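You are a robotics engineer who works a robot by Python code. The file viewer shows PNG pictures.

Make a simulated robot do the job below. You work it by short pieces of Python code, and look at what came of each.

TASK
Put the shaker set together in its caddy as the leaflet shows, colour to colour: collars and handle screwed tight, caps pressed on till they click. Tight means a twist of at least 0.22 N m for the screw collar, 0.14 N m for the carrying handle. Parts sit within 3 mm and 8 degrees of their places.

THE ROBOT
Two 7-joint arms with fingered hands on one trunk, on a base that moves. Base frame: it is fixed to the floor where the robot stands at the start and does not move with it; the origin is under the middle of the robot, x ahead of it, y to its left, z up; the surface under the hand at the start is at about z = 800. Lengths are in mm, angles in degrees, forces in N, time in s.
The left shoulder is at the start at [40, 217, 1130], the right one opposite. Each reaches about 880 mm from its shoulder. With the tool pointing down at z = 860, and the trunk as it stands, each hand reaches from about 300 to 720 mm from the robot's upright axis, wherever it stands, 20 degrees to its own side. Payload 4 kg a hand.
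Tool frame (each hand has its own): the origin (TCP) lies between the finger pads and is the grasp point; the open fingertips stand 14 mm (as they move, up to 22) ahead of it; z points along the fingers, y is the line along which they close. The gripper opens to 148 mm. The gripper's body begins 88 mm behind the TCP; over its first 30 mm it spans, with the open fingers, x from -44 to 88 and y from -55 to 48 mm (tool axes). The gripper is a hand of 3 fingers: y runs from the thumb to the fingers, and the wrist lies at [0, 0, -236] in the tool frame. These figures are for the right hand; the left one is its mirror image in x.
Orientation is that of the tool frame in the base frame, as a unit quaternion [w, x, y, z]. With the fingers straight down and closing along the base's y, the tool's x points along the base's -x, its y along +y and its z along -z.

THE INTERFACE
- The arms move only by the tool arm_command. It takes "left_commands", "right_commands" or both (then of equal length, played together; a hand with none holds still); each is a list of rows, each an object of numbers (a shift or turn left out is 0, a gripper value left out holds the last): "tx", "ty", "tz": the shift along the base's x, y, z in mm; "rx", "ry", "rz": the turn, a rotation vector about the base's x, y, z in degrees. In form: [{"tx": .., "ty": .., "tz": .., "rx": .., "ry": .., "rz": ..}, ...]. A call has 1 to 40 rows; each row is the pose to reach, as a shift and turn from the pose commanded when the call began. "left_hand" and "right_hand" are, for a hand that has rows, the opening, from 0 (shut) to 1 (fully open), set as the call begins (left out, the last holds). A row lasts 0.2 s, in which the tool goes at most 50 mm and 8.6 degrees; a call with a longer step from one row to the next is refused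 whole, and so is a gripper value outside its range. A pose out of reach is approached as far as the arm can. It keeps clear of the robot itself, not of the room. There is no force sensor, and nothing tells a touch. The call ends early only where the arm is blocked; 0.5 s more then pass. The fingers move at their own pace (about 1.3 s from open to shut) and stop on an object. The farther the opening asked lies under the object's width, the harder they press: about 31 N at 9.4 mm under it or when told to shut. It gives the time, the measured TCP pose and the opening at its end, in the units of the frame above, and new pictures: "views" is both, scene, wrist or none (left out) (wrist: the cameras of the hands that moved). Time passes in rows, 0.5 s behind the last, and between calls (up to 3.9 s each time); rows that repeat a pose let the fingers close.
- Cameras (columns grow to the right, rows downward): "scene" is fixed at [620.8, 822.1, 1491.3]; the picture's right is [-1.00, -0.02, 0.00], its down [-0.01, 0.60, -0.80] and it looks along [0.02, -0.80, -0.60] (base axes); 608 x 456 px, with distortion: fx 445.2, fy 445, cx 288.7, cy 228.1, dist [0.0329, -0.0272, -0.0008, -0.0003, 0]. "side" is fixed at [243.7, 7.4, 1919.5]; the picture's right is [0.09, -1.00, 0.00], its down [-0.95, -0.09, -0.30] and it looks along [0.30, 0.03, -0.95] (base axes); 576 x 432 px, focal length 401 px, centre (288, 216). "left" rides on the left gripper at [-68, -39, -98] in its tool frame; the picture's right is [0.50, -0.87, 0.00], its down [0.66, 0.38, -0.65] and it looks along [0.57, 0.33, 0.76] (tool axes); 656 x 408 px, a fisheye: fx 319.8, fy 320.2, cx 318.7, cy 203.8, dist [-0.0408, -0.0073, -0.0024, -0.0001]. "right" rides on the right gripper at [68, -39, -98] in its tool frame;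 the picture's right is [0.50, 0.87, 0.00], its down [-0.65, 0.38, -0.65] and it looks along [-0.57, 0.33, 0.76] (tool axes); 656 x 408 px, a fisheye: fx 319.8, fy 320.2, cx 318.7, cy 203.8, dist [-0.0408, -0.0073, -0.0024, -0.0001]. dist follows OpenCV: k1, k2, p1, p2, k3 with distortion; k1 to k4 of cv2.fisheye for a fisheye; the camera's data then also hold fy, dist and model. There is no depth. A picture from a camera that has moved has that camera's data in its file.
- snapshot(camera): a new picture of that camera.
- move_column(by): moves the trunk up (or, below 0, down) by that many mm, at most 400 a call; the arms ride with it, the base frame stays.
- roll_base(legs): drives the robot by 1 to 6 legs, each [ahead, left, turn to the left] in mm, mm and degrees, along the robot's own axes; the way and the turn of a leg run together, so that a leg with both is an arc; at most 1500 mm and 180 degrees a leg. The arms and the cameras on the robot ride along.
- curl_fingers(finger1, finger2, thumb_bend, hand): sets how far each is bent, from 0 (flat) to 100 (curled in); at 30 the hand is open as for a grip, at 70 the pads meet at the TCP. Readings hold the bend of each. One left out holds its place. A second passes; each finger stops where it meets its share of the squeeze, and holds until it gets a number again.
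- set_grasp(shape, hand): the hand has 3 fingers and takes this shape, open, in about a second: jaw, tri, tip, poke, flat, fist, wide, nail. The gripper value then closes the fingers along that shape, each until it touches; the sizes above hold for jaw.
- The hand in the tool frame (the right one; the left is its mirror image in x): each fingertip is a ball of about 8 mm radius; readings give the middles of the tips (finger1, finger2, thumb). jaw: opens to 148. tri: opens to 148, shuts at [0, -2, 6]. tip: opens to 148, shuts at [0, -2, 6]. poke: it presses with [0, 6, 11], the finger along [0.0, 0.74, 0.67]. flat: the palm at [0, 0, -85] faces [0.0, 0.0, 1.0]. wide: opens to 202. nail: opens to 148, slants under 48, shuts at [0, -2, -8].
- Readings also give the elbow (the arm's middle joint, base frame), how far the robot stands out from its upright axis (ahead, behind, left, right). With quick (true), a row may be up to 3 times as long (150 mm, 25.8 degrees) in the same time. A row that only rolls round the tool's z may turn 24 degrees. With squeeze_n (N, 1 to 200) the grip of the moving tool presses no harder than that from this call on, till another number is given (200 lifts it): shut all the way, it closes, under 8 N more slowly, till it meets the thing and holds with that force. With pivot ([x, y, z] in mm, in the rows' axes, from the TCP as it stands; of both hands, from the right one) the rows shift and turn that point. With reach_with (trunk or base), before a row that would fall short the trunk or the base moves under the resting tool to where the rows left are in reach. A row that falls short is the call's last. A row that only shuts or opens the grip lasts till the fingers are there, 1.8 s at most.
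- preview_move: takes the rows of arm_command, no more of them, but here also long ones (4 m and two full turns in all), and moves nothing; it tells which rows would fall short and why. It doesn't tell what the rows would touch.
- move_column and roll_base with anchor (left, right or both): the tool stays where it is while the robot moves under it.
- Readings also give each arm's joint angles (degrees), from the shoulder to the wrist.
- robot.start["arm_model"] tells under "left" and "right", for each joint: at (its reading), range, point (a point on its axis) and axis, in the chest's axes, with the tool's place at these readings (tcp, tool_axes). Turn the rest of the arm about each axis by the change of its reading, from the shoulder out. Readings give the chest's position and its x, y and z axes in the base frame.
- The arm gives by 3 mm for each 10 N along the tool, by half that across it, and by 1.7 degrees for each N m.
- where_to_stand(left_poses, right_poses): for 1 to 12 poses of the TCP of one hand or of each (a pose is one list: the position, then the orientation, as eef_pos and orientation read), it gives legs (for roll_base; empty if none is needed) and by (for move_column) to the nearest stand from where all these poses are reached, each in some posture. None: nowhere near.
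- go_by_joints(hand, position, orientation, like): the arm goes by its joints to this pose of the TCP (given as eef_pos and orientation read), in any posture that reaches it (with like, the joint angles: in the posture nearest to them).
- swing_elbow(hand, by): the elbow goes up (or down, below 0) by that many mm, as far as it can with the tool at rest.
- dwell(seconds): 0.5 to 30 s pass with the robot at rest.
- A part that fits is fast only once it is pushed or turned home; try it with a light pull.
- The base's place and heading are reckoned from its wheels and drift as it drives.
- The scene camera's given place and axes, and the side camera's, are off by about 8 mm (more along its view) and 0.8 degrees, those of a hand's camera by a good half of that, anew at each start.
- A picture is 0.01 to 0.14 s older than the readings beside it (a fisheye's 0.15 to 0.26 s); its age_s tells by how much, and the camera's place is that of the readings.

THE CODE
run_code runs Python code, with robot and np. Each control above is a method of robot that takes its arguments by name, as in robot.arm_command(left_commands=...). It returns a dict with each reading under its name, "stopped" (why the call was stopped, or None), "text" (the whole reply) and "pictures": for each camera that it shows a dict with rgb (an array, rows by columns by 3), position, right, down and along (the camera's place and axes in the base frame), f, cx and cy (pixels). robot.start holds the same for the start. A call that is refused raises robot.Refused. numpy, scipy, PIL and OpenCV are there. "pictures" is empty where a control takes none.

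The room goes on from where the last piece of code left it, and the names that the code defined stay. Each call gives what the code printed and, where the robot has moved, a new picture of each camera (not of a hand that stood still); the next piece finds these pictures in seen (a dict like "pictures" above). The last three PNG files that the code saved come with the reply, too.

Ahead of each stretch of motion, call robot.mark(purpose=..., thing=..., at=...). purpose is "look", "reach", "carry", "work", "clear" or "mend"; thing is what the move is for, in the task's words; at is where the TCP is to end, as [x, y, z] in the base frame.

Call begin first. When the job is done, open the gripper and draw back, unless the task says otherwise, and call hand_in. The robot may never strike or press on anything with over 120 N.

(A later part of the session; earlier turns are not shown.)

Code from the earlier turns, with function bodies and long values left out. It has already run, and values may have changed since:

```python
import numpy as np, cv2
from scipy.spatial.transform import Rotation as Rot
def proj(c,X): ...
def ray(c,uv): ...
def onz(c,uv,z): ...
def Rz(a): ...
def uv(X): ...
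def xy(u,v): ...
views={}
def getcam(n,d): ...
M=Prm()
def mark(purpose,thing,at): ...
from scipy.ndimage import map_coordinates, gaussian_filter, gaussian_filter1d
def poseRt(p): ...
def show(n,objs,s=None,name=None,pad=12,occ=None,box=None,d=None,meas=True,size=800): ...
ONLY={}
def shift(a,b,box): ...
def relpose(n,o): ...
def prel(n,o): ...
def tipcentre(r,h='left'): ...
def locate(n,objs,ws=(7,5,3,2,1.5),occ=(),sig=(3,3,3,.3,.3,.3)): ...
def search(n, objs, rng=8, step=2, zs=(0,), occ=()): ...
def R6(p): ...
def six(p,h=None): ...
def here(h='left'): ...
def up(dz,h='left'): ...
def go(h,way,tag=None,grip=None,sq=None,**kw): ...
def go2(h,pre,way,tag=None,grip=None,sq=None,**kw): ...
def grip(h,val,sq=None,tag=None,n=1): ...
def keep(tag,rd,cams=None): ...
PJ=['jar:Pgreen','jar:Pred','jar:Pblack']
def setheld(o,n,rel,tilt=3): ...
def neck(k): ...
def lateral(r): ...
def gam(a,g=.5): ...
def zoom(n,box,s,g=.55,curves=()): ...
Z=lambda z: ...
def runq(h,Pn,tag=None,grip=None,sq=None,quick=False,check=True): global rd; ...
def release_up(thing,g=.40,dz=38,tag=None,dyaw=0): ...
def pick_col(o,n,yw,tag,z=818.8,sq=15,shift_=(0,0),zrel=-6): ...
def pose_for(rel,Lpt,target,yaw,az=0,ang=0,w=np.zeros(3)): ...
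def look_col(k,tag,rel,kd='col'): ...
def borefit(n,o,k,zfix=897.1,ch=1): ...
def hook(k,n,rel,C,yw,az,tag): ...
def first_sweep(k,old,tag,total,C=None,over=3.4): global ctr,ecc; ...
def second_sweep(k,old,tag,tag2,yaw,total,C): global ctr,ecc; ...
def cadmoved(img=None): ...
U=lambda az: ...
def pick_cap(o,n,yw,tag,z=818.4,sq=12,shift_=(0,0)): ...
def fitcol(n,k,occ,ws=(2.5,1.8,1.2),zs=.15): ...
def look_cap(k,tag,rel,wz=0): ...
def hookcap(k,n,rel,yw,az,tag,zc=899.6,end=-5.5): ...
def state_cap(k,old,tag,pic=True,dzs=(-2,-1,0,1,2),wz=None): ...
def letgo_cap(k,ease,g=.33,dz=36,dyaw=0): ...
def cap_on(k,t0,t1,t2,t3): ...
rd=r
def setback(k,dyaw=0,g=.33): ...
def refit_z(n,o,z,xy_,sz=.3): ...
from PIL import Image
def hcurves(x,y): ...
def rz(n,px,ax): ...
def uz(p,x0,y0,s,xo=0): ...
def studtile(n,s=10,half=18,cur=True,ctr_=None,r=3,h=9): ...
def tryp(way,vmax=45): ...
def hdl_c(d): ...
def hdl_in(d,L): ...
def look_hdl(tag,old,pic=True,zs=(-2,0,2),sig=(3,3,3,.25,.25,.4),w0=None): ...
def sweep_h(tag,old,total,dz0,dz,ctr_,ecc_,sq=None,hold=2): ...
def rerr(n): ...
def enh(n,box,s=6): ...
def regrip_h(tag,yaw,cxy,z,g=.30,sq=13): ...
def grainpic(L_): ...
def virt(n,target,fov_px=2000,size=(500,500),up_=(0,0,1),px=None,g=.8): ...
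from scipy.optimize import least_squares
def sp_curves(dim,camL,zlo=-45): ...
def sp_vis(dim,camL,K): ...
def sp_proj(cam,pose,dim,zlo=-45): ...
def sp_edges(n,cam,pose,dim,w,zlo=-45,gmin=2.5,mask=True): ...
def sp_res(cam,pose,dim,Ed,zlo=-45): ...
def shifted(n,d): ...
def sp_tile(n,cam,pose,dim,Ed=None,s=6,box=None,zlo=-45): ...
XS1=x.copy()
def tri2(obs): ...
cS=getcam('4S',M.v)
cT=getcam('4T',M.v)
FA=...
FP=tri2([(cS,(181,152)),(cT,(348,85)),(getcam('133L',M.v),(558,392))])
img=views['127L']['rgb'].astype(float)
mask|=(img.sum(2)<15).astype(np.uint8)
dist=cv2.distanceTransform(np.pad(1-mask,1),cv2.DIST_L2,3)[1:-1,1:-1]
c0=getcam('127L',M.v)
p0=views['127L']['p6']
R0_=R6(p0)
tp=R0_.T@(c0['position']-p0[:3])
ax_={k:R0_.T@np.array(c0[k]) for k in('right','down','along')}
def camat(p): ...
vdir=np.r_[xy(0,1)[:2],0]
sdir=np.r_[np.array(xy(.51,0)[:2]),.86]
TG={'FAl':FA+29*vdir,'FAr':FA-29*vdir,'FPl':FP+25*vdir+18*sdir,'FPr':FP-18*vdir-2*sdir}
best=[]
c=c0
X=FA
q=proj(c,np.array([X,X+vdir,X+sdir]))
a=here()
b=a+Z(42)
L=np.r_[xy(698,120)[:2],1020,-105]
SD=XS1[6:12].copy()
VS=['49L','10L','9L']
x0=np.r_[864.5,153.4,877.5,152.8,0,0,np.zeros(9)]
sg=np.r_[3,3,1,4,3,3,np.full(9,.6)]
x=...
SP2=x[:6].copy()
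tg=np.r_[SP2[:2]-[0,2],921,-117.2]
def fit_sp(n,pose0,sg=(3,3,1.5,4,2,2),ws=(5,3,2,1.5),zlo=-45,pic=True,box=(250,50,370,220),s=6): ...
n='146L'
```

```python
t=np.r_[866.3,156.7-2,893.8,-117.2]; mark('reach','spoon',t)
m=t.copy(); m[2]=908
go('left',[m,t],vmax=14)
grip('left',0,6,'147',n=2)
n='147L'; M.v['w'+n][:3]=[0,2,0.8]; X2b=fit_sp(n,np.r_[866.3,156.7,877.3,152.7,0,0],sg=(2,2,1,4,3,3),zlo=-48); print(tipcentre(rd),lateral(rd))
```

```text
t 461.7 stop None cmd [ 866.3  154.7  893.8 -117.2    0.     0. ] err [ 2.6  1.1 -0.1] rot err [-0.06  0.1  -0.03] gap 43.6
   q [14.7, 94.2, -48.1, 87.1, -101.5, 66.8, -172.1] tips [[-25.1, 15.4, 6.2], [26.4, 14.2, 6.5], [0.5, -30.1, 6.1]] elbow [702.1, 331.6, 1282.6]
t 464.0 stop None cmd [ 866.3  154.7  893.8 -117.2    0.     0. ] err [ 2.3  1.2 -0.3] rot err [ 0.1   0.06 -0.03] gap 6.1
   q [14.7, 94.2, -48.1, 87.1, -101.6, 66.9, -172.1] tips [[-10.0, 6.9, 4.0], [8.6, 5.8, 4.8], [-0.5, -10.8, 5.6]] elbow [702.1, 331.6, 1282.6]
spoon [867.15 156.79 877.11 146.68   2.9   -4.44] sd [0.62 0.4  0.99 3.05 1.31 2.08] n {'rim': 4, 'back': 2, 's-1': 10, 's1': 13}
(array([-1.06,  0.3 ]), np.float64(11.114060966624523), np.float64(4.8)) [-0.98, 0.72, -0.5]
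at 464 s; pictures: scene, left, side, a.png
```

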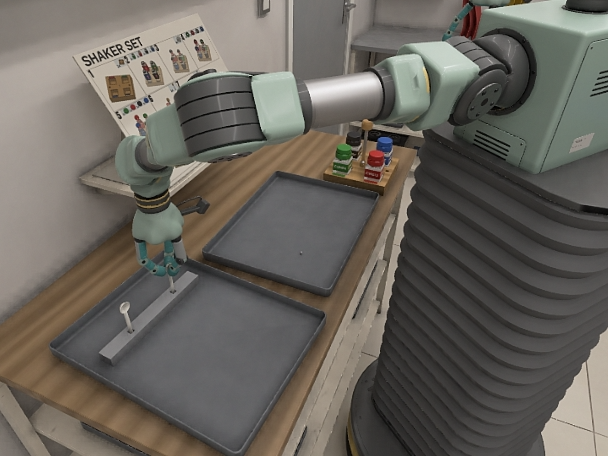

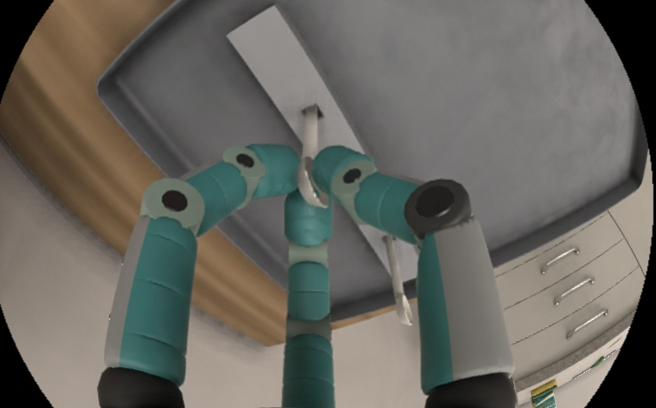

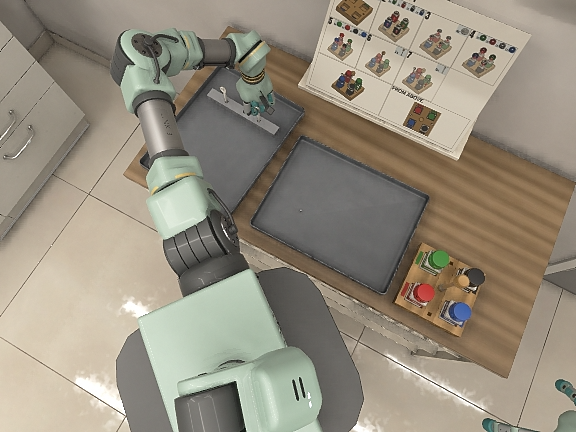

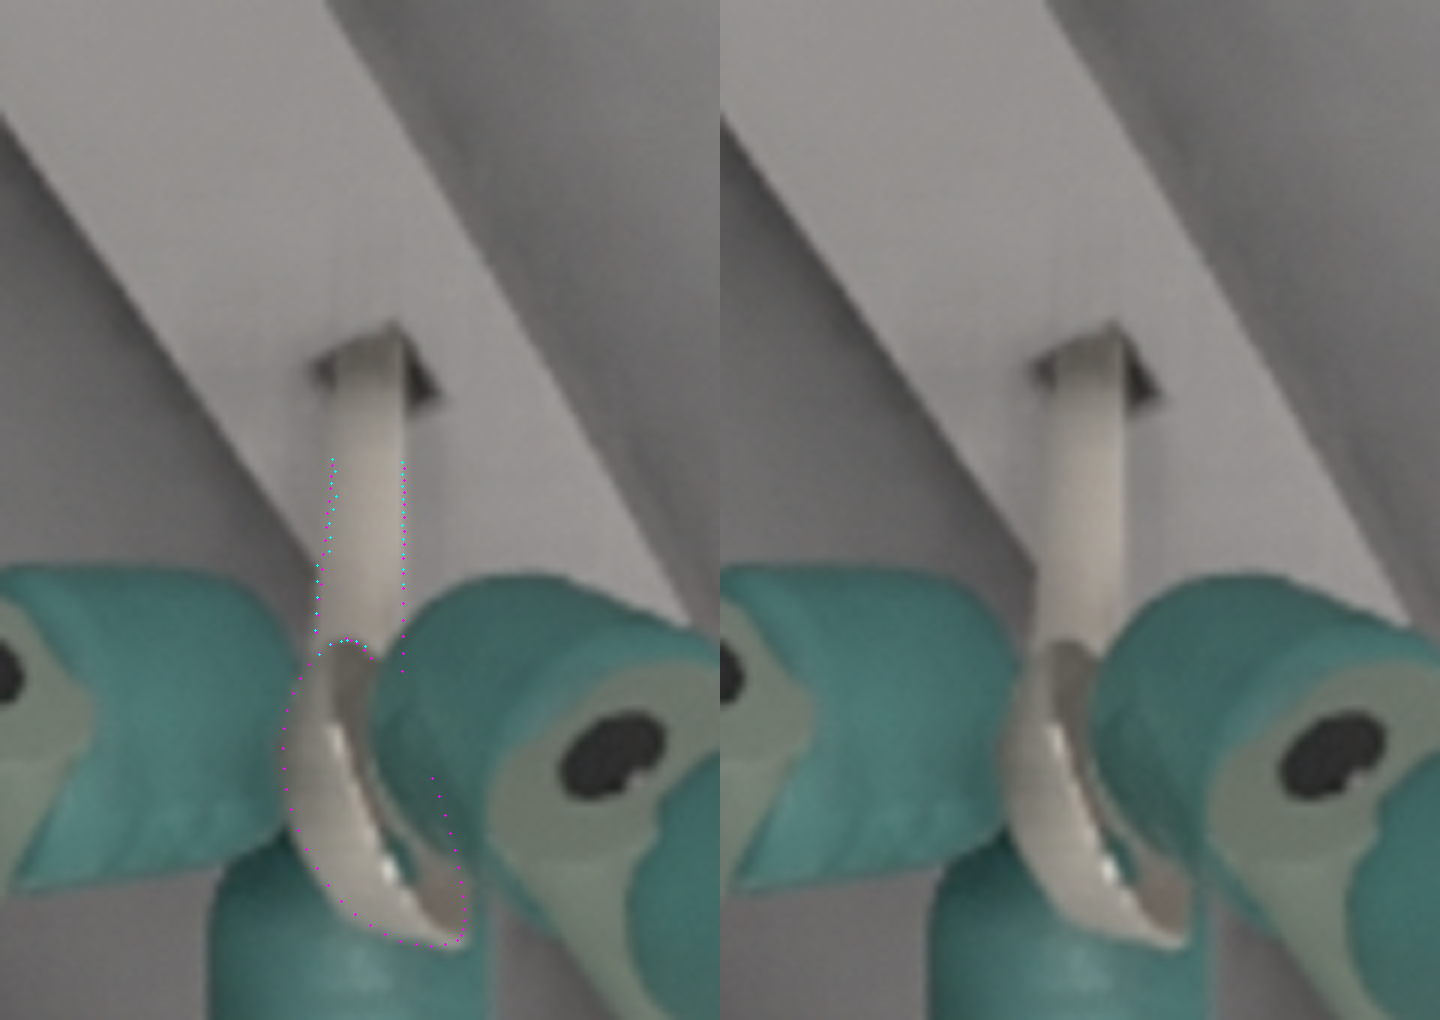

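```python
def sp_edges(n,cam,pose,dim,w,zlo=-45,gmin=2.5,mask=True):
    c=views[n]
    if 'fl' not in c: c['fl']=gaussian_filter(c['rgb'].astype(float),(.5,.5,0))
    pr_,K,camL=sp_proj(cam,pose,dim,zlo); vis=sp_vis(dim,camL,K); res=[]; R,t=poseRt(pose)
    f=c['fl']; teal=(f[...,1]-f[...,0]>6)
    for k,(p,nn) in pr_.items():
        Lc=np.tile([1.,0,dim[4]],(len(p),1)) if k in('rim','back') else K[k][0]*[0,0,1]
        inw=np.sign(((proj(cam,Lc@R.T+t)-p)*nn).sum(1)); ok=vis[k]&(p>3).all(1)&(p<[652,404]).all(1)
        for dd in(w*.6+1,w*.6+2.5):
            i=np.clip(np.round(p+nn*inw[:,None]*dd).astype(int),0,[655,407]); ok&=~teal[i[:,1],i[:,0]]
        idx=np.where(ok)[0]
        if not len(idx): continue
        p=p[idx]; nn=nn[idx]*inw[idx,None]; s=np.arange(-w-1,w+1.01,.1); tg=np.c_[-nn[:,1],nn[:,0]]; pf=0
        for a in(-1,0,1):
            Q=p[:,None]+s[None,:,None]*nn[:,None]+a*.8*tg[:,None]; pf=pf+np.stack([map_coordinates(f[...,j],[Q[...,1],Q[...,0]],order=1,mode='nearest') for j in range(3)],-1)/3
        G=gaussian_filter1d(pf,4,axis=1,order=1,mode='nearest')*10; g=np.linalg.norm(G,axis=-1)/np.sqrt(3)
        pk=(g[:,1:-1]>g[:,:-2])&(g[:,1:-1]>=g[:,2:])&(np.abs(s[1:-1])<=w)&(g[:,1:-1]>gmin)
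        sc_=np.where(pk,np.sqrt(g[:,1:-1])*np.exp(-.5*(s[1:-1]/(.9*w))**2),0); j=sc_.argmax(1); ok=sc_.max(1)>0
        res.append((k,idx[ok],(p+s[j+1][:,None]*nn)[ok],nn[ok]))
    return res
X2b=fit_sp(n,np.r_[866.3,156.7,877.3,152.7,0,0],sg=(2,2,1,4,3,3),zlo=-55,ws=(3,2,1.5,1.2))
M.add('spx:h147',X2b,[1]*6); prel(n,'spx:h147')
```

```text
spoon [866.24 156.33 878.06 148.55   1.41  -2.29] sd [0.49 0.29 0.78 0.77 1.   1.67] n {'rim': 12, 'back': 21, 's-1': 12, 's1': 11}
in tool [-0.35  0.11 16.54] axis [-2.31 -1.39 -0.  ] yaw -94.28
at 464 s; pictures: a.png
```

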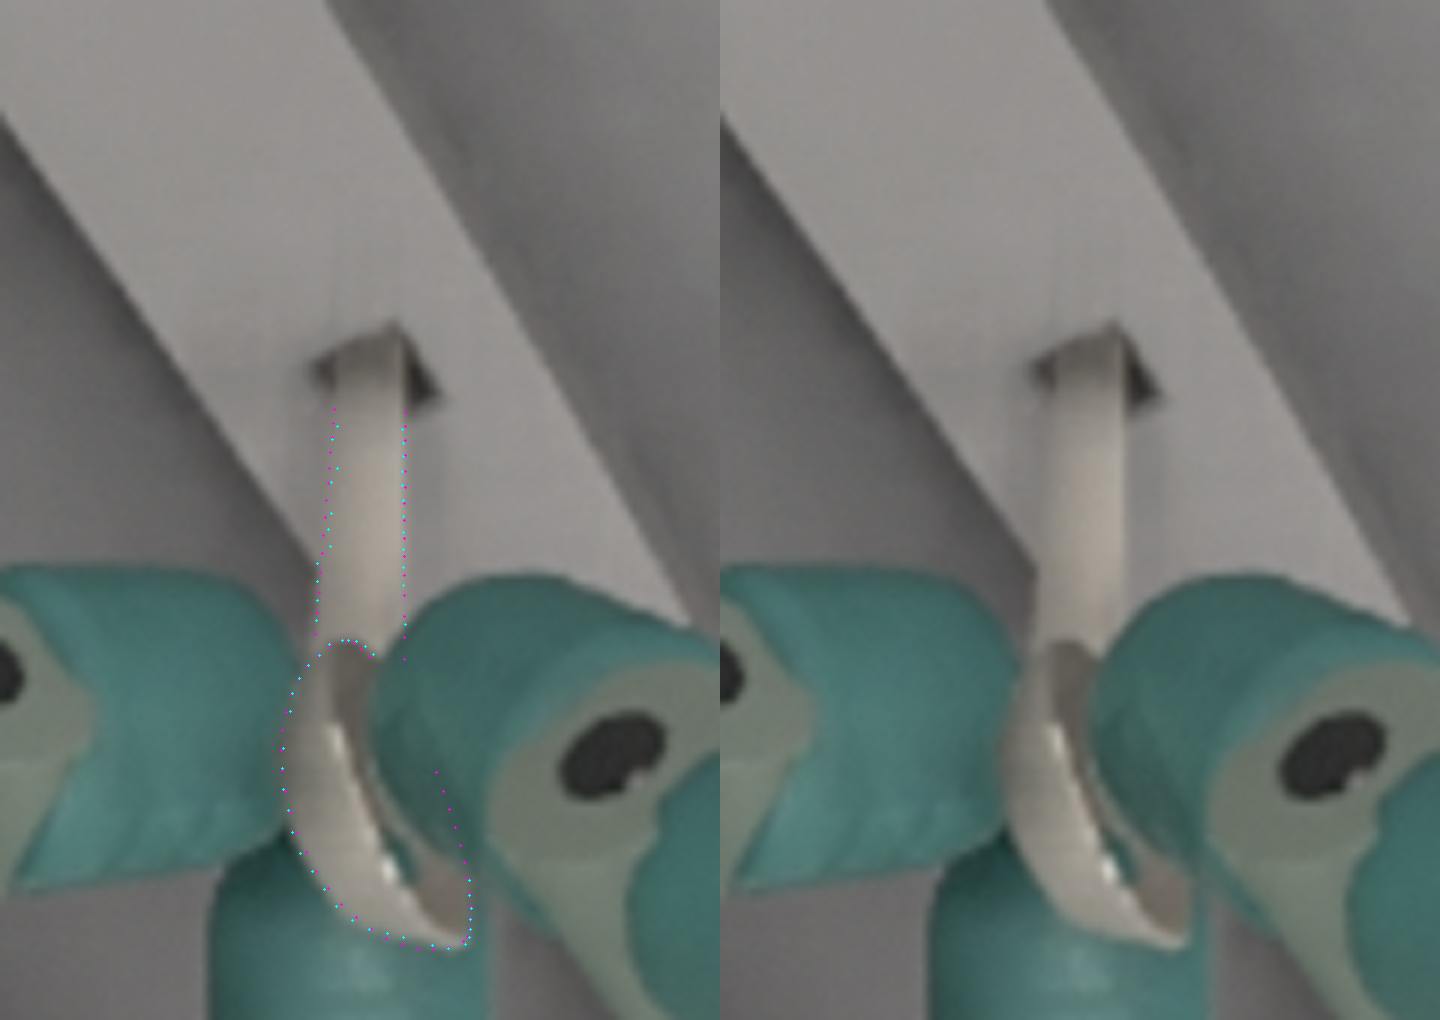

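```python
a=here(); mark('carry','spoon',np.r_[479,-411,930])
runq('left',[a+Z(z_) for z_ in (2,6,12,18,24,27,27,27)],'148')
n='148L'; M.v['w'+n][:3]=[0,2,0.8]; print(tipcentre(rd))
Image.fromarray(np.hstack([zoom('146L',(280,60,350,220),7,.8),zoom('147L',(280,60,350,220),7,.8),zoom(n,(280,60,350,220),7,.8)])).save('a.png')
```

```text
t 466.7 stop None cmd [ 866.3  154.7  920.8 -117.2    0.     0. ] err [1.1 2.9 1.7] rot err [ 0.1   0.06 -0.03] gap 6.8
   q [6.4, 98.7, -40.8, 89.3, -97.2, 65.9, -172.2] tips [[-10.7, 6.3, 5.1], [8.4, 5.6, 5.5], [-0.5, -10.8, 5.6]] elbow [701.4, 326.2, 1310.0]
(array([-1.36,  0.28]), np.float64(11.113596977741505), np.float64(5.3999999999999995))
at 467 s; pictures: scene, left, side, a.png
```

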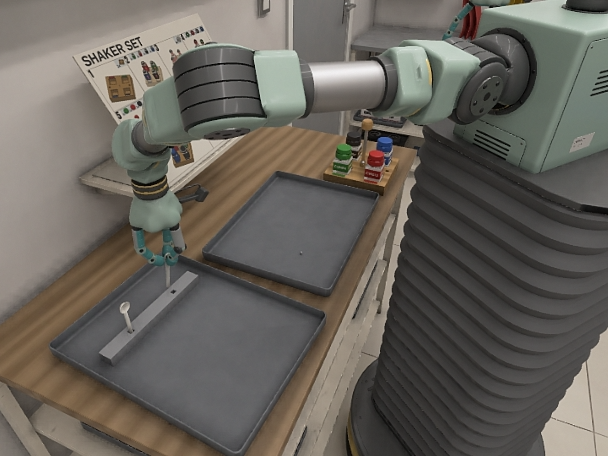

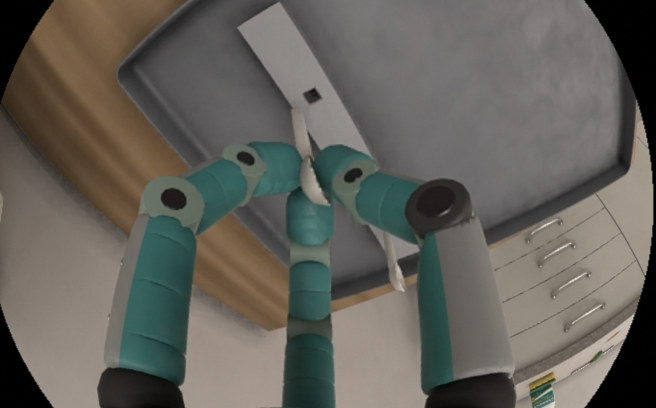

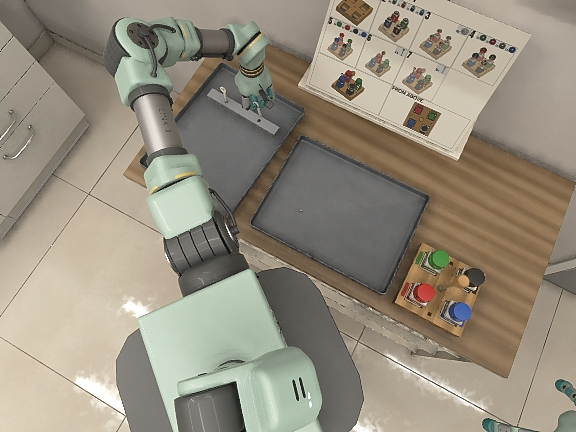

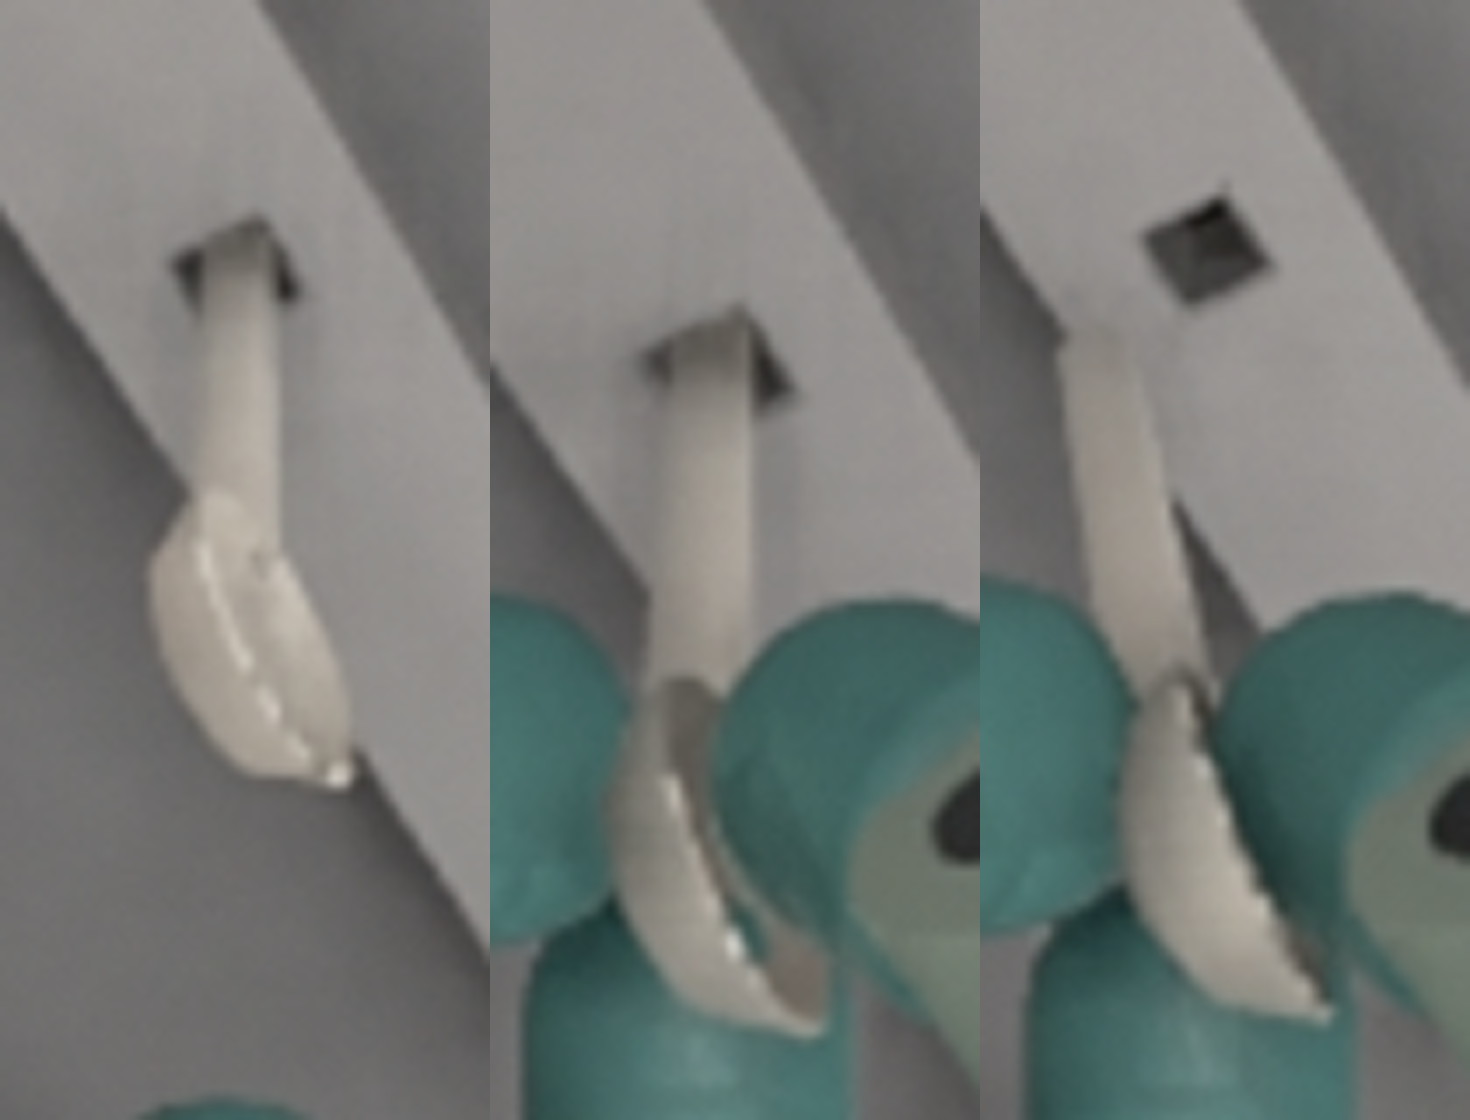

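```python
keep('148b',rd,{**robot.snapshot(camera='left')['pictures']}); M.v['w148bL'][:3]=[0,2,0.8]
S148=robot.snapshot(camera='scene')['pictures']['scene']['rgb']; T148=robot.snapshot(camera='side')['pictures']['side']['rgb']
print(shift(views['148L']['rgb'],views['148bL']['rgb'],(288,100,312,150)))
LS=74.
_spc=sp_curves; _spv=sp_vis
def sp_curves(dim,camL,zlo=-45):
    out=_spc(dim,camL,zlo if zlo is not None else -LS+2)
    if zlo is None:
        a=np.arctan2(camL[1],camL[0])+np.linspace(-1.1,1.1,11); out['tip']=(np.c_[dim[0]*np.cos(a),dim[0]*np.sin(a),np.full(11,-LS)],np.c_[-np.sin(a),np.cos(a),0*a])
    return out
def sp_vis(dim,camL,K):
    v=_spv(dim,camL,K)
    if 'tip' in K: v['tip']=np.ones(11,bool)
    return v
n='148bL'
th=np.radians(152.8); tl=8*np.array([np.cos(th+np.pi/2),np.sin(th+np.pi/2)])
X2c=fit_sp(n,np.r_[866.3+1.2,156.7-.6,904.8,152.7,tl],sg=(2,2,1,4,5,5),zlo=None,ws=(5,3,2,1.5,1.2),box=(270,90,350,220),s=8)
M.add('spx:h148b',X2c,[1]*6); prel(n,'spx:h148b')
R,t=poseRt(X2c); tip=t+R@[0,0,-LS]; print(tip)
hole=onz(getcam(n,M.v),np.array([280+(1208-980+.5)/7-.5,60+(250+.5)/7-.5]),822.); print('hole',hole)
def ovl(img,c,pts,box,s=14):
    x0,y0,x1,y1=box; a=cv2.resize(gam(img[y0:y1,x0:x1],.9),None,fx=s,fy=s,interpolation=cv2.INTER_CUBIC).copy()
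    for p in proj(c,np.array(pts)): cv2.circle(a,(int(round((p[0]+.5-x0)*s-.5)),int(round((p[1]+.5-y0)*s-.5))),3,(255,0,0),-1)
    return a
pts=[np.ravel(hole),tip,t+R@[0,0,-LS+10],t+R@[0,0,-LS+20],[921.3,260.8,822],[921.3,260.8,888.9]]
Image.fromarray(np.hstack([ovl(S148,cS,pts,(115,265,190,340),11),ovl(T148,cT,pts,(210,65,285,140),11)])).save('h1.png')
```

```text
(array([0.01, 0.02], dtype=float32), 0.9998094675982959)
spoon [866.24 155.6  905.15 143.47  -3.38  -8.1 ] sd [0.47 0.27 0.74 0.87 0.17 0.19] n {'rim': 9, 'back': 22, 's-1': 13, 's1': 13, 'tip': 10}
in tool [-1.    0.45 16.45] axis [-0.7  -8.71 -0.  ] yaw -99.49
[876.66 151.25 832.02]
hole [865.69 156.08 822.  ]
at 467 s; pictures: a.png, h1.png
```

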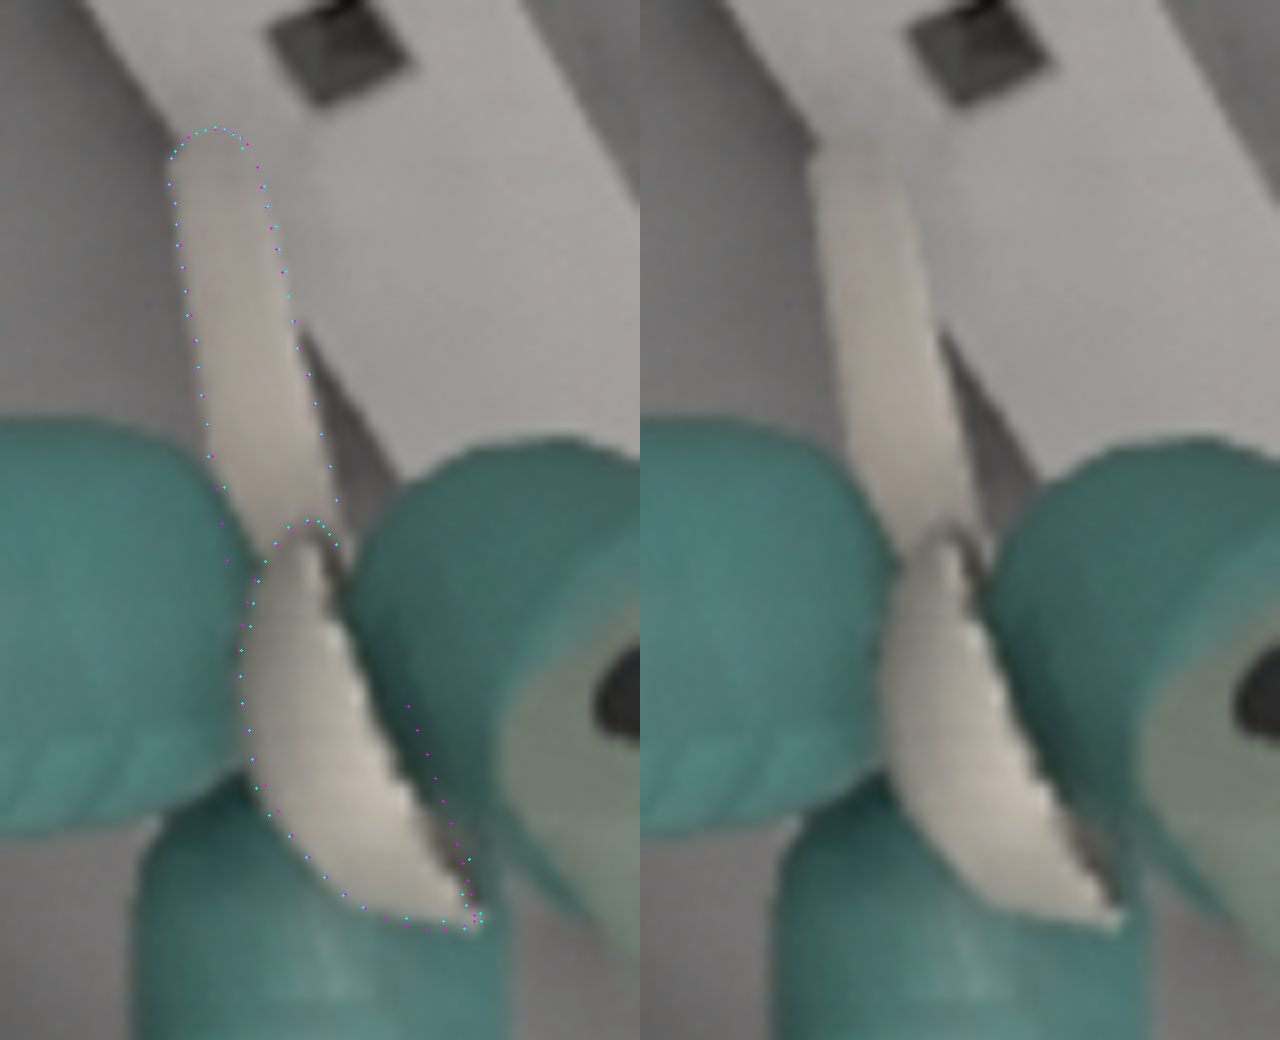

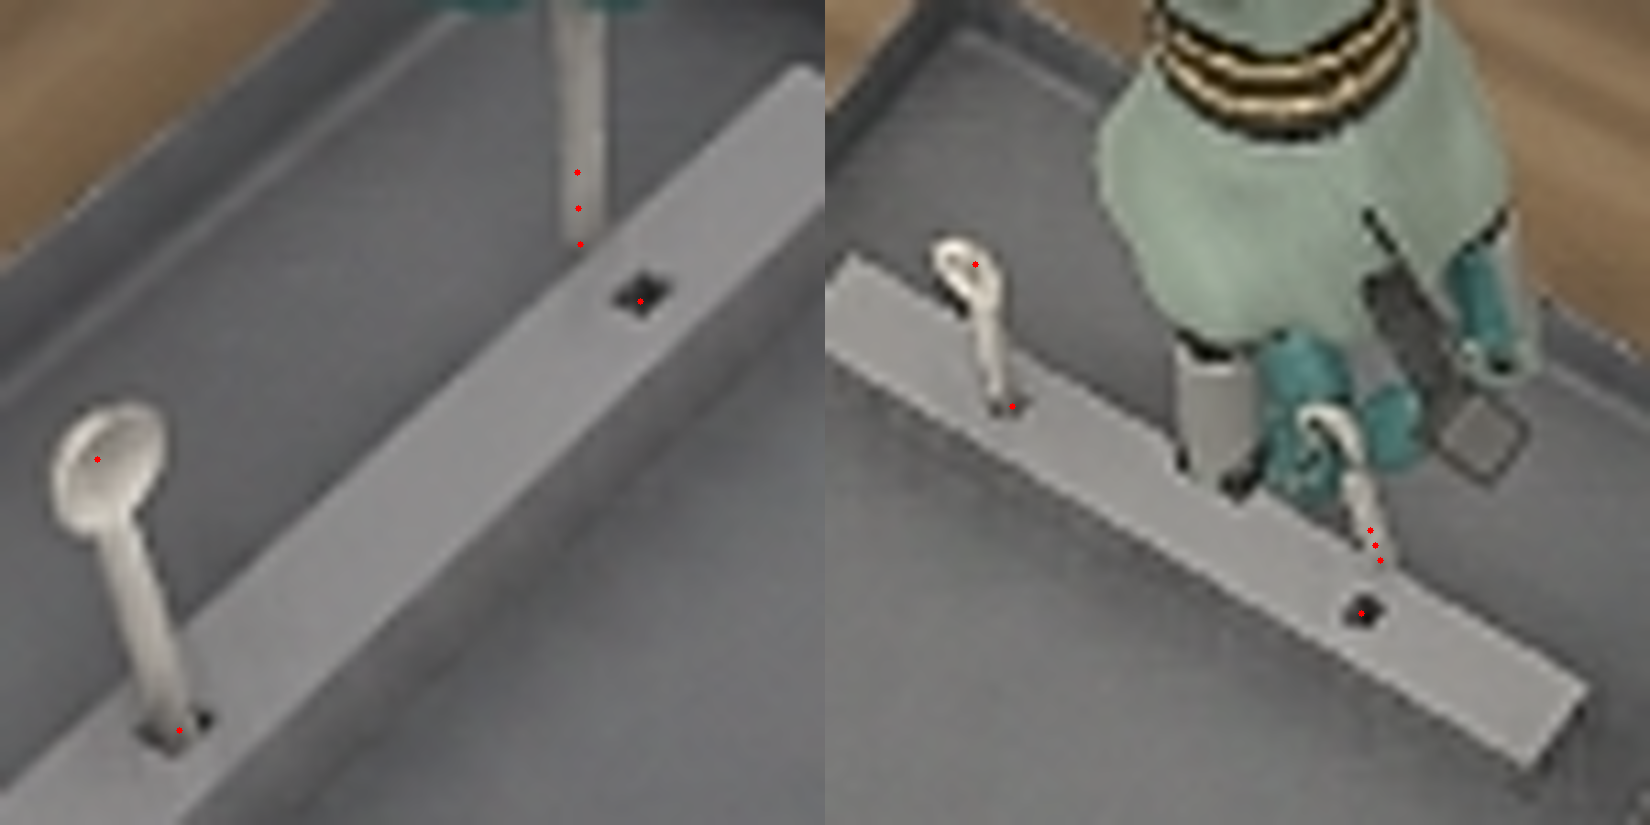

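```python
def jointpos(n,px,az=30,offs=-9.):
    c=getcam(n,M.v); p6=views[n]['p6']; Rt=Rz(p6[3]); o=Rt.T@(c['position']-p6[:3]-M.v['w'+n][:3]); d=Rt.T@np.array(ray(c,np.array(px,float))).ravel()
    u=np.array([np.cos(np.radians(az)),np.sin(np.radians(az)),0]); nr=np.array([-u[1],u[0],0]); t=(offs-o@nr)/(d@nr); X=o+t*d; return round(X@u,1),round(X[2],1)
print('closed',[jointpos('148L',p) for p in [(245,159),(172,198),(142,385)]]); print('open .3',[jointpos('146L',p) for p in [(201,142),(131,190),(138,385)]])
def handpts(p,opn):
    J={0:[(11,-5.5)]+[jointpos('148L',q) for q in [(245,159),(172,198),(142,385)]],1:[(30,-6)]+[jointpos('146L',q) for q in [(201,142),(131,190),(138,385)]]}
    J=np.array(J[0])*(1-opn)+np.array(J[1])*opn; J=np.vstack([J,[J[-1,0]-3,92]]); P=[];Rr=[]
    for az in(30,150,-90):
        for a,b,r in zip(J[:-1],J[1:],(8.5,10,11,13)):
            for s in np.linspace(0,1,8): q=a+(b-a)*s; P.append([q[0]*np.cos(np.radians(az)),q[0]*np.sin(np.radians(az)),q[1]]); Rr.append(r)
    for s in np.linspace(0,1,6): P.append([(40+45*s)*np.cos(np.radians(-30)),(40+45*s)*np.sin(np.radians(-30)),106]); Rr.append(16)
    p=six(p); Q=Rot.from_rotvec(np.radians([p[4],p[5],0])).as_matrix()@Rz(p[3]); return np.array(P)@Q.T+p[:3],np.array(Rr)
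def clear(p,opn):
    P,Rr=handpts(p,opn); out={}
    obs={'knob':(M.v['cad:'][:2],16,952,977.3),'shaft':(M.v['cad:'][:2],5,832,952)}
    for k in('green','red','black','blue'): obs[k]=(M.v['col:P'+k][:2],22,832,905.5)
    for k,(c,r,z0,z1) in obs.items():
        dr=np.linalg.norm(P[:,:2]-c,axis=1)-r; dz=np.maximum(z0-P[:,2],P[:,2]-z1); d=np.where((dr<0)&(dz<0),np.maximum(dr,dz),np.hypot(np.maximum(dr,0),np.maximum(dz,0)))-Rr
        out[k]=round(float(d.min()),1)
    return {k:v for k,v in out.items() if v<25}
Rc,tc_=poseRt(M.v['cad:']); HOLE={1:tc_+Rc@[75.7,0,0],-1:tc_+Rc@[-75.7,0,0]}; print(HOLE)
relS=relpose('148bL','spx:h148b')
for sgn in(1,-1):
    for yw in(-13.7,-23):
        p=pose_for(relS,[0,0,-LS],HOLE[sgn]+[0,0,-22],yw); print(sgn,p.round(1),clear(p,0),clear(p,.6))
```

```text
closed [(np.float64(29.1), np.float64(8.2)), (np.float64(45.0), np.float64(37.4)), (np.float64(38.0), np.float64(85.1))]
open .3 [(np.float64(45.1), np.float64(9.5)), (np.float64(56.1), np.float64(40.6)), (np.float64(38.7), np.float64(85.4))]
{1: array([ 478.93, -411.5 ,  832.2 ]), -1: array([ 339.81, -351.76,  832.23])}
1 [ 478.2 -409.2  900.5  -13.7   -8.7    1.4] {'knob': 13.6, 'shaft': 22.2, 'green': 2.2, 'black': 7.6} {'knob': 11.1, 'shaft': 19.2, 'green': 0.8, 'black': 6.0}
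1 [ 478.6 -409.1  900.5  -23.    -8.3    2.8] {'knob': 21.2, 'green': -2.3, 'black': 4.7} {'knob': 19.7, 'green': -5.8, 'black': 2.1}
-1 [ 339.1 -349.5  900.5  -13.7   -8.7    1.4] {'knob': 18.0, 'red': -4.5, 'blue': 4.0} {'knob': 18.0, 'red': -8.6, 'blue': 0.7}
-1 [ 339.5 -349.4  900.5  -23.    -8.3    2.8] {'knob': 19.0, 'red': -1.7, 'blue': 6.7} {'knob': 19.0, 'red': -6.2, 'blue': 4.1}
at 467 s; pictures: none, as the robot has not moved
```

```python
W1=np.array([0.,2.6,0.])
ph=pose_for(relS,[0,0,-LS],HOLE[1]+[0,0,25],-13.7,w=W1); print(ph,uv(ph[:3]))
mark('carry','spoon',ph)
way=[(*xy(730,455)[:2],938,-112,0,0),(*xy(698,370)[:2],950,-100,-1,0),(*xy(680,0)[:2],956,-42,-6,1),(*xy(650,-150)[:2],956,-18,-8.5,1.4),tuple(ph)]
go('left',way,tag='149',vmax=36,hold=2)
```

```text
[ 478.24 -411.82  947.51  -13.7    -8.66    1.39] [ 600.12 -195.36]
t 472.1 stop None cmd [ 478.24 -411.82  947.51  -13.7    -8.66    1.39] err [-0.44  1.72  1.69] rot err [-0.18  0.01 -0.12] gap 6.9
   q [73.8, 13.1, -77.2, 74.5, -143.2, 103.4, -16.7] tips [[-10.7, 6.3, 5.1], [9.6, 4.9, 6.3], [-0.5, -10.8, 5.6]] elbow [591.8, -115.0, 1174.5]
at 472 s; pictures: scene, left, side
```

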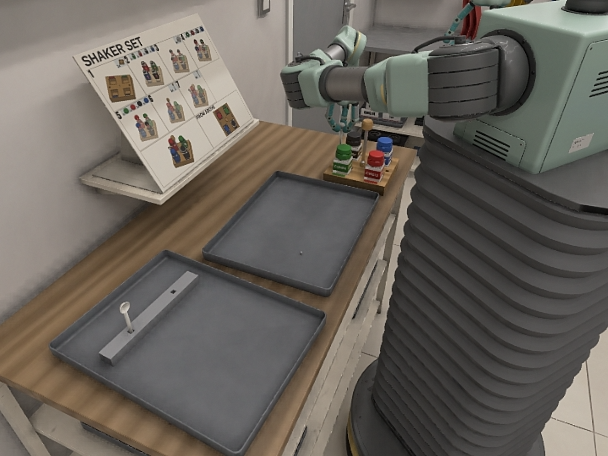

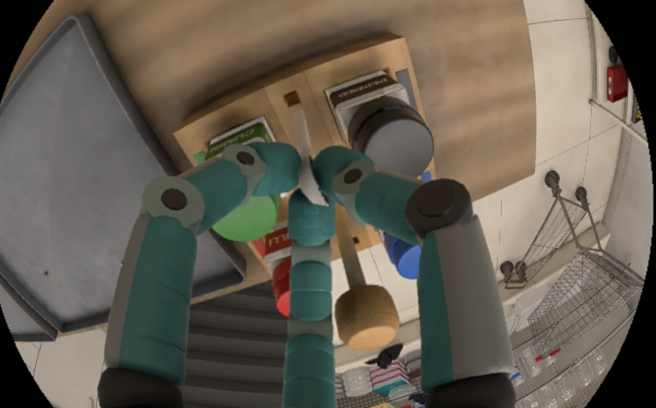

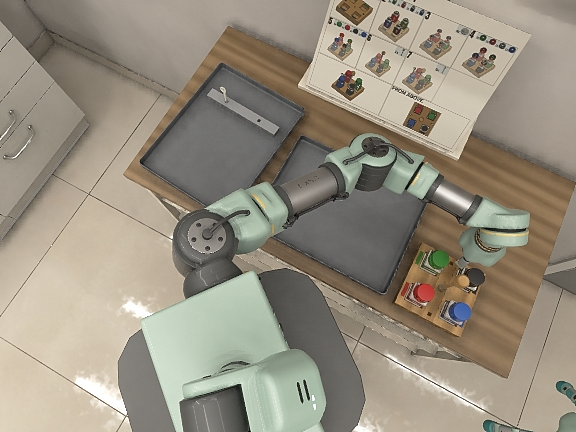

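```python
M.add('hdl:P',np.r_[M.v['cad:'][:3],0,0,0],[1,1,1,1,1,1])
def look_sp(tag,rel,sgn,w0=None,zs=(-2,0,2),sig=(3,3,3,.3,.3,.4),zlo=None,sgs=(1,1,.7,3,3,3),box=(265,80,345,215),ws=(3,2,1.5,1.2)):
    n=tag+'L'; o='spx:h'+tag; M.v['w'+n][:]=np.r_[W1,0,0,0] if w0 is None else w0
    for j in PJ: ONLY[n,j]=['sh','l1','l2']
    oc=['hdl:P']+[q for q in M.v if q[:5] in('col:P','cap:P')]
    search(n,PJ+['cad:'],3,1,zs=zs,occ=PJ+oc)
    locate(n,PJ+['cad:'],ws=(3,2,1.5),occ=oc,sig=sig)
    setheld(o,n,rel,2); x=fit_sp(n,M.v[o],sg=sgs,zlo=zlo,ws=ws,pic=False); M.v[o][:]=x; prel(n,o)
    R,t=poseRt(x); tip=t+R@[0,0,-LS]; d=tip-HOLE[sgn]; print('tip - hole',d.round(2),'local',(Rc.T@d).round(2),'tilt',x[4:].round(2),'facing',round(x[3],1))
    cam=getcam(n,M.v); a=sp_tile(n,cam,x,SD,None,8,box,zlo)
    for hw,z_,col in((4.4,0,(0,255,0)),):
        Q=np.array([[i*hw,j*hw,z_] for i in(-1,1) for j in(-1,1)]+[[0,0,0]])@Rc.T+HOLE[sgn]
        for p in proj(cam,Q): cv2.circle(a,(int(round((p[0]+.5-box[0])*8-.5)),int(round((p[1]+.5-box[1])*8-.5))),2,col,-1)
    Image.fromarray(np.hstack([a,zoom(n,box,8,.7)])).save('a.png'); return relpose(n,o),d
relS,d=look_sp('149',relS,1)
show('149L',PJ+['cad:'],box=(160,20,460,280),s=3,name='h1.png')
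```

```text
w149L [-2.16  1.64  1.07 -0.01 -0.26  0.06] [0.33 0.41 0.39 0.17 0.17 0.08]
spoon [ 477.13 -412.56  932.29 -112.18   -1.38   -0.58] sd [0.29 0.21 0.56 0.71 0.16 0.19] n {'rim': 9, 'back': 20, 's-1': 14, 's1': 6, 'tip': 8}
in tool [-1.31  0.42 16.43] axis [-0.07 -7.47 -0.  ] yaw -98.66
tip - hole [-1.05 -2.84 26.12] local [ 0.15 -3.03 26.12] tilt [-1.38 -0.58] facing -112.2
at 472 s; pictures: a.png, h1.png
```

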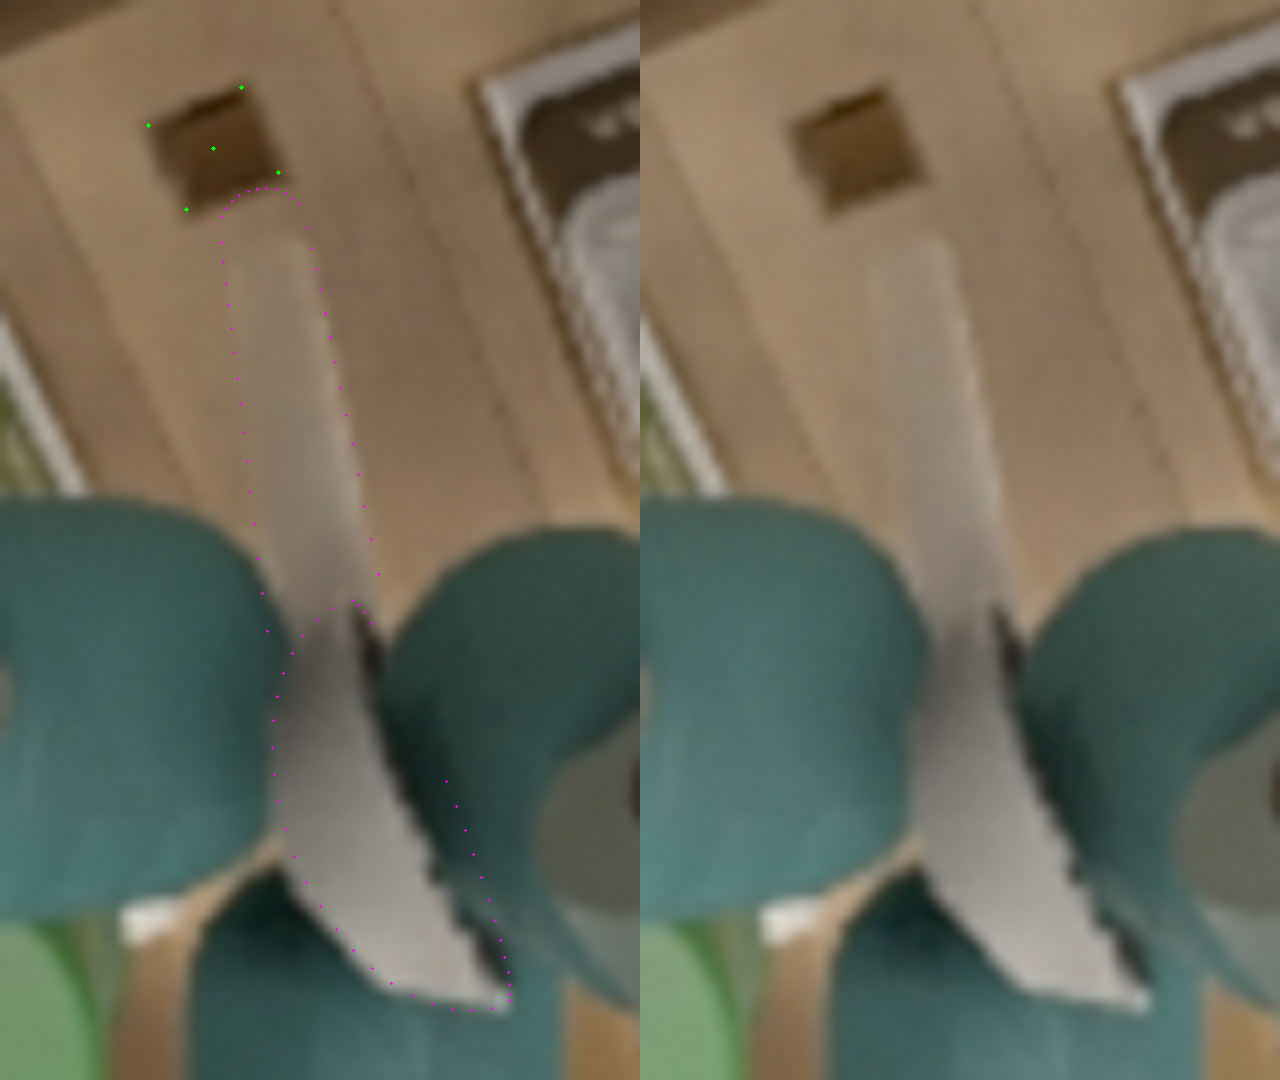

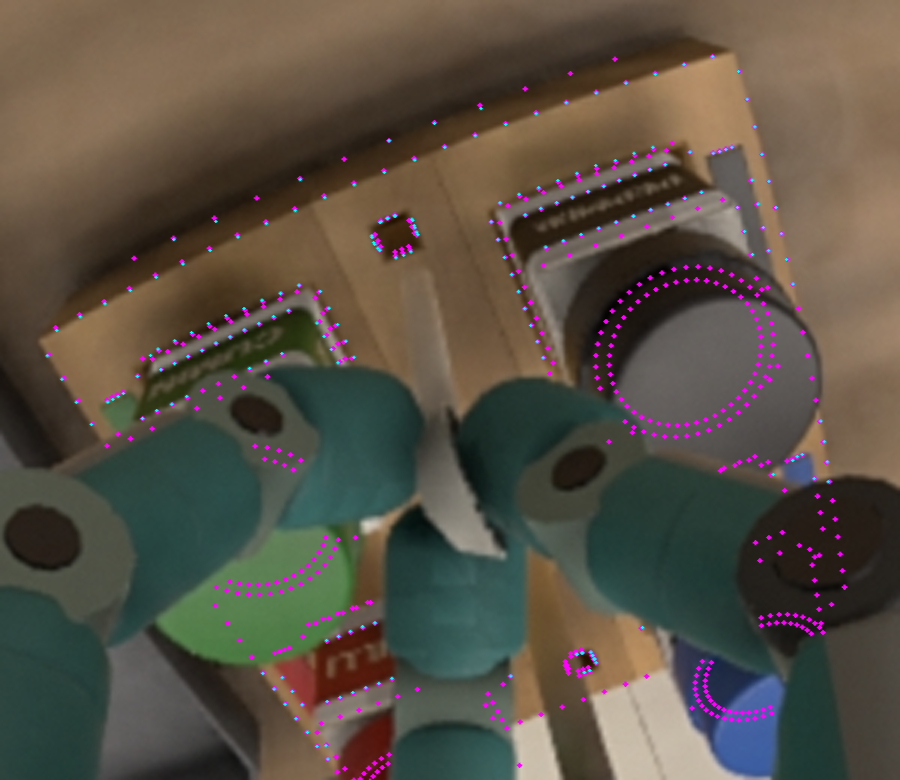

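```python
def chroma(n):
    f=gaussian_filter(views[n]['rgb'].astype(float),(.5,.5,0)); return (f[...,2]+1)/(f[...,0]+1)
def chpic(n,box,s=14,lo=.5,hi=.95):
    x0,y0,x1,y1=box; a=np.clip((chroma(n)[y0:y1,x0:x1]-lo)/(hi-lo),0,1)*255; return cv2.cvtColor(cv2.resize(a.astype(np.uint8),None,fx=s,fy=s,interpolation=cv2.INTER_CUBIC),cv2.COLOR_GRAY2RGB)
n='149L'; box=(275,85,325,150)
Image.fromarray(np.hstack([chpic(n,box,12),zoom(n,box,12,1.0),zoom('148bL',box,12,1.0)])).save('h1.png')
print(np.round(chroma(n)[102:114,292:306],2)); print(views[n]['rgb'][102:114,298].T)
```

```text
[[0.23 0.23 0.21 0.21 0.24 0.3  0.34 0.39 0.45 0.51 0.56 0.58 0.58 0.57]
 [0.22 0.26 0.31 0.33 0.37 0.43 0.48 0.5  0.51 0.54 0.56 0.58 0.58 0.57]
 [0.31 0.35 0.42 0.46 0.49 0.52 0.54 0.55 0.55 0.56 0.57 0.58 0.58 0.57]
 [0.44 0.47 0.51 0.54 0.56 0.57 0.57 0.56 0.56 0.56 0.56 0.58 0.58 0.58]
 [0.54 0.56 0.56 0.57 0.57 0.57 0.57 0.56 0.56 0.56 0.57 0.58 0.58 0.58]
 [0.57 0.57 0.58 0.58 0.58 0.57 0.57 0.57 0.56 0.57 0.57 0.58 0.58 0.58]
 [0.58 0.58 0.58 0.58 0.59 0.59 0.59 0.58 0.58 0.57 0.58 0.58 0.58 0.58]
 [0.58 0.58 0.59 0.59 0.59 0.6  0.6  0.6  0.6  0.6  0.6  0.59 0.58 0.58]
 [0.58 0.59 0.6  0.6  0.61 0.61 0.62 0.62 0.63 0.63 0.63 0.61 0.59 0.57]
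 [0.58 0.59 0.61 0.62 0.63 0.63 0.63 0.63 0.64 0.65 0.65 0.63 0.6  0.58]
 [0.58 0.6  0.62 0.63 0.64 0.64 0.64 0.64 0.64 0.65 0.66 0.65 0.62 0.58]
 [0.58 0.61 0.63 0.64 0.64 0.65 0.65 0.64 0.64 0.65 0.66 0.65 0.63 0.59]]
[[ 60  84 103 115 117 114 115 117 119 120 121 122]
 [ 40  63  81  92  92  90  92  94  97  98 100 101]
 [ 19  40  56  66  66  64  68  70  73  75  77  79]]
at 472 s; pictures: h1.png
```

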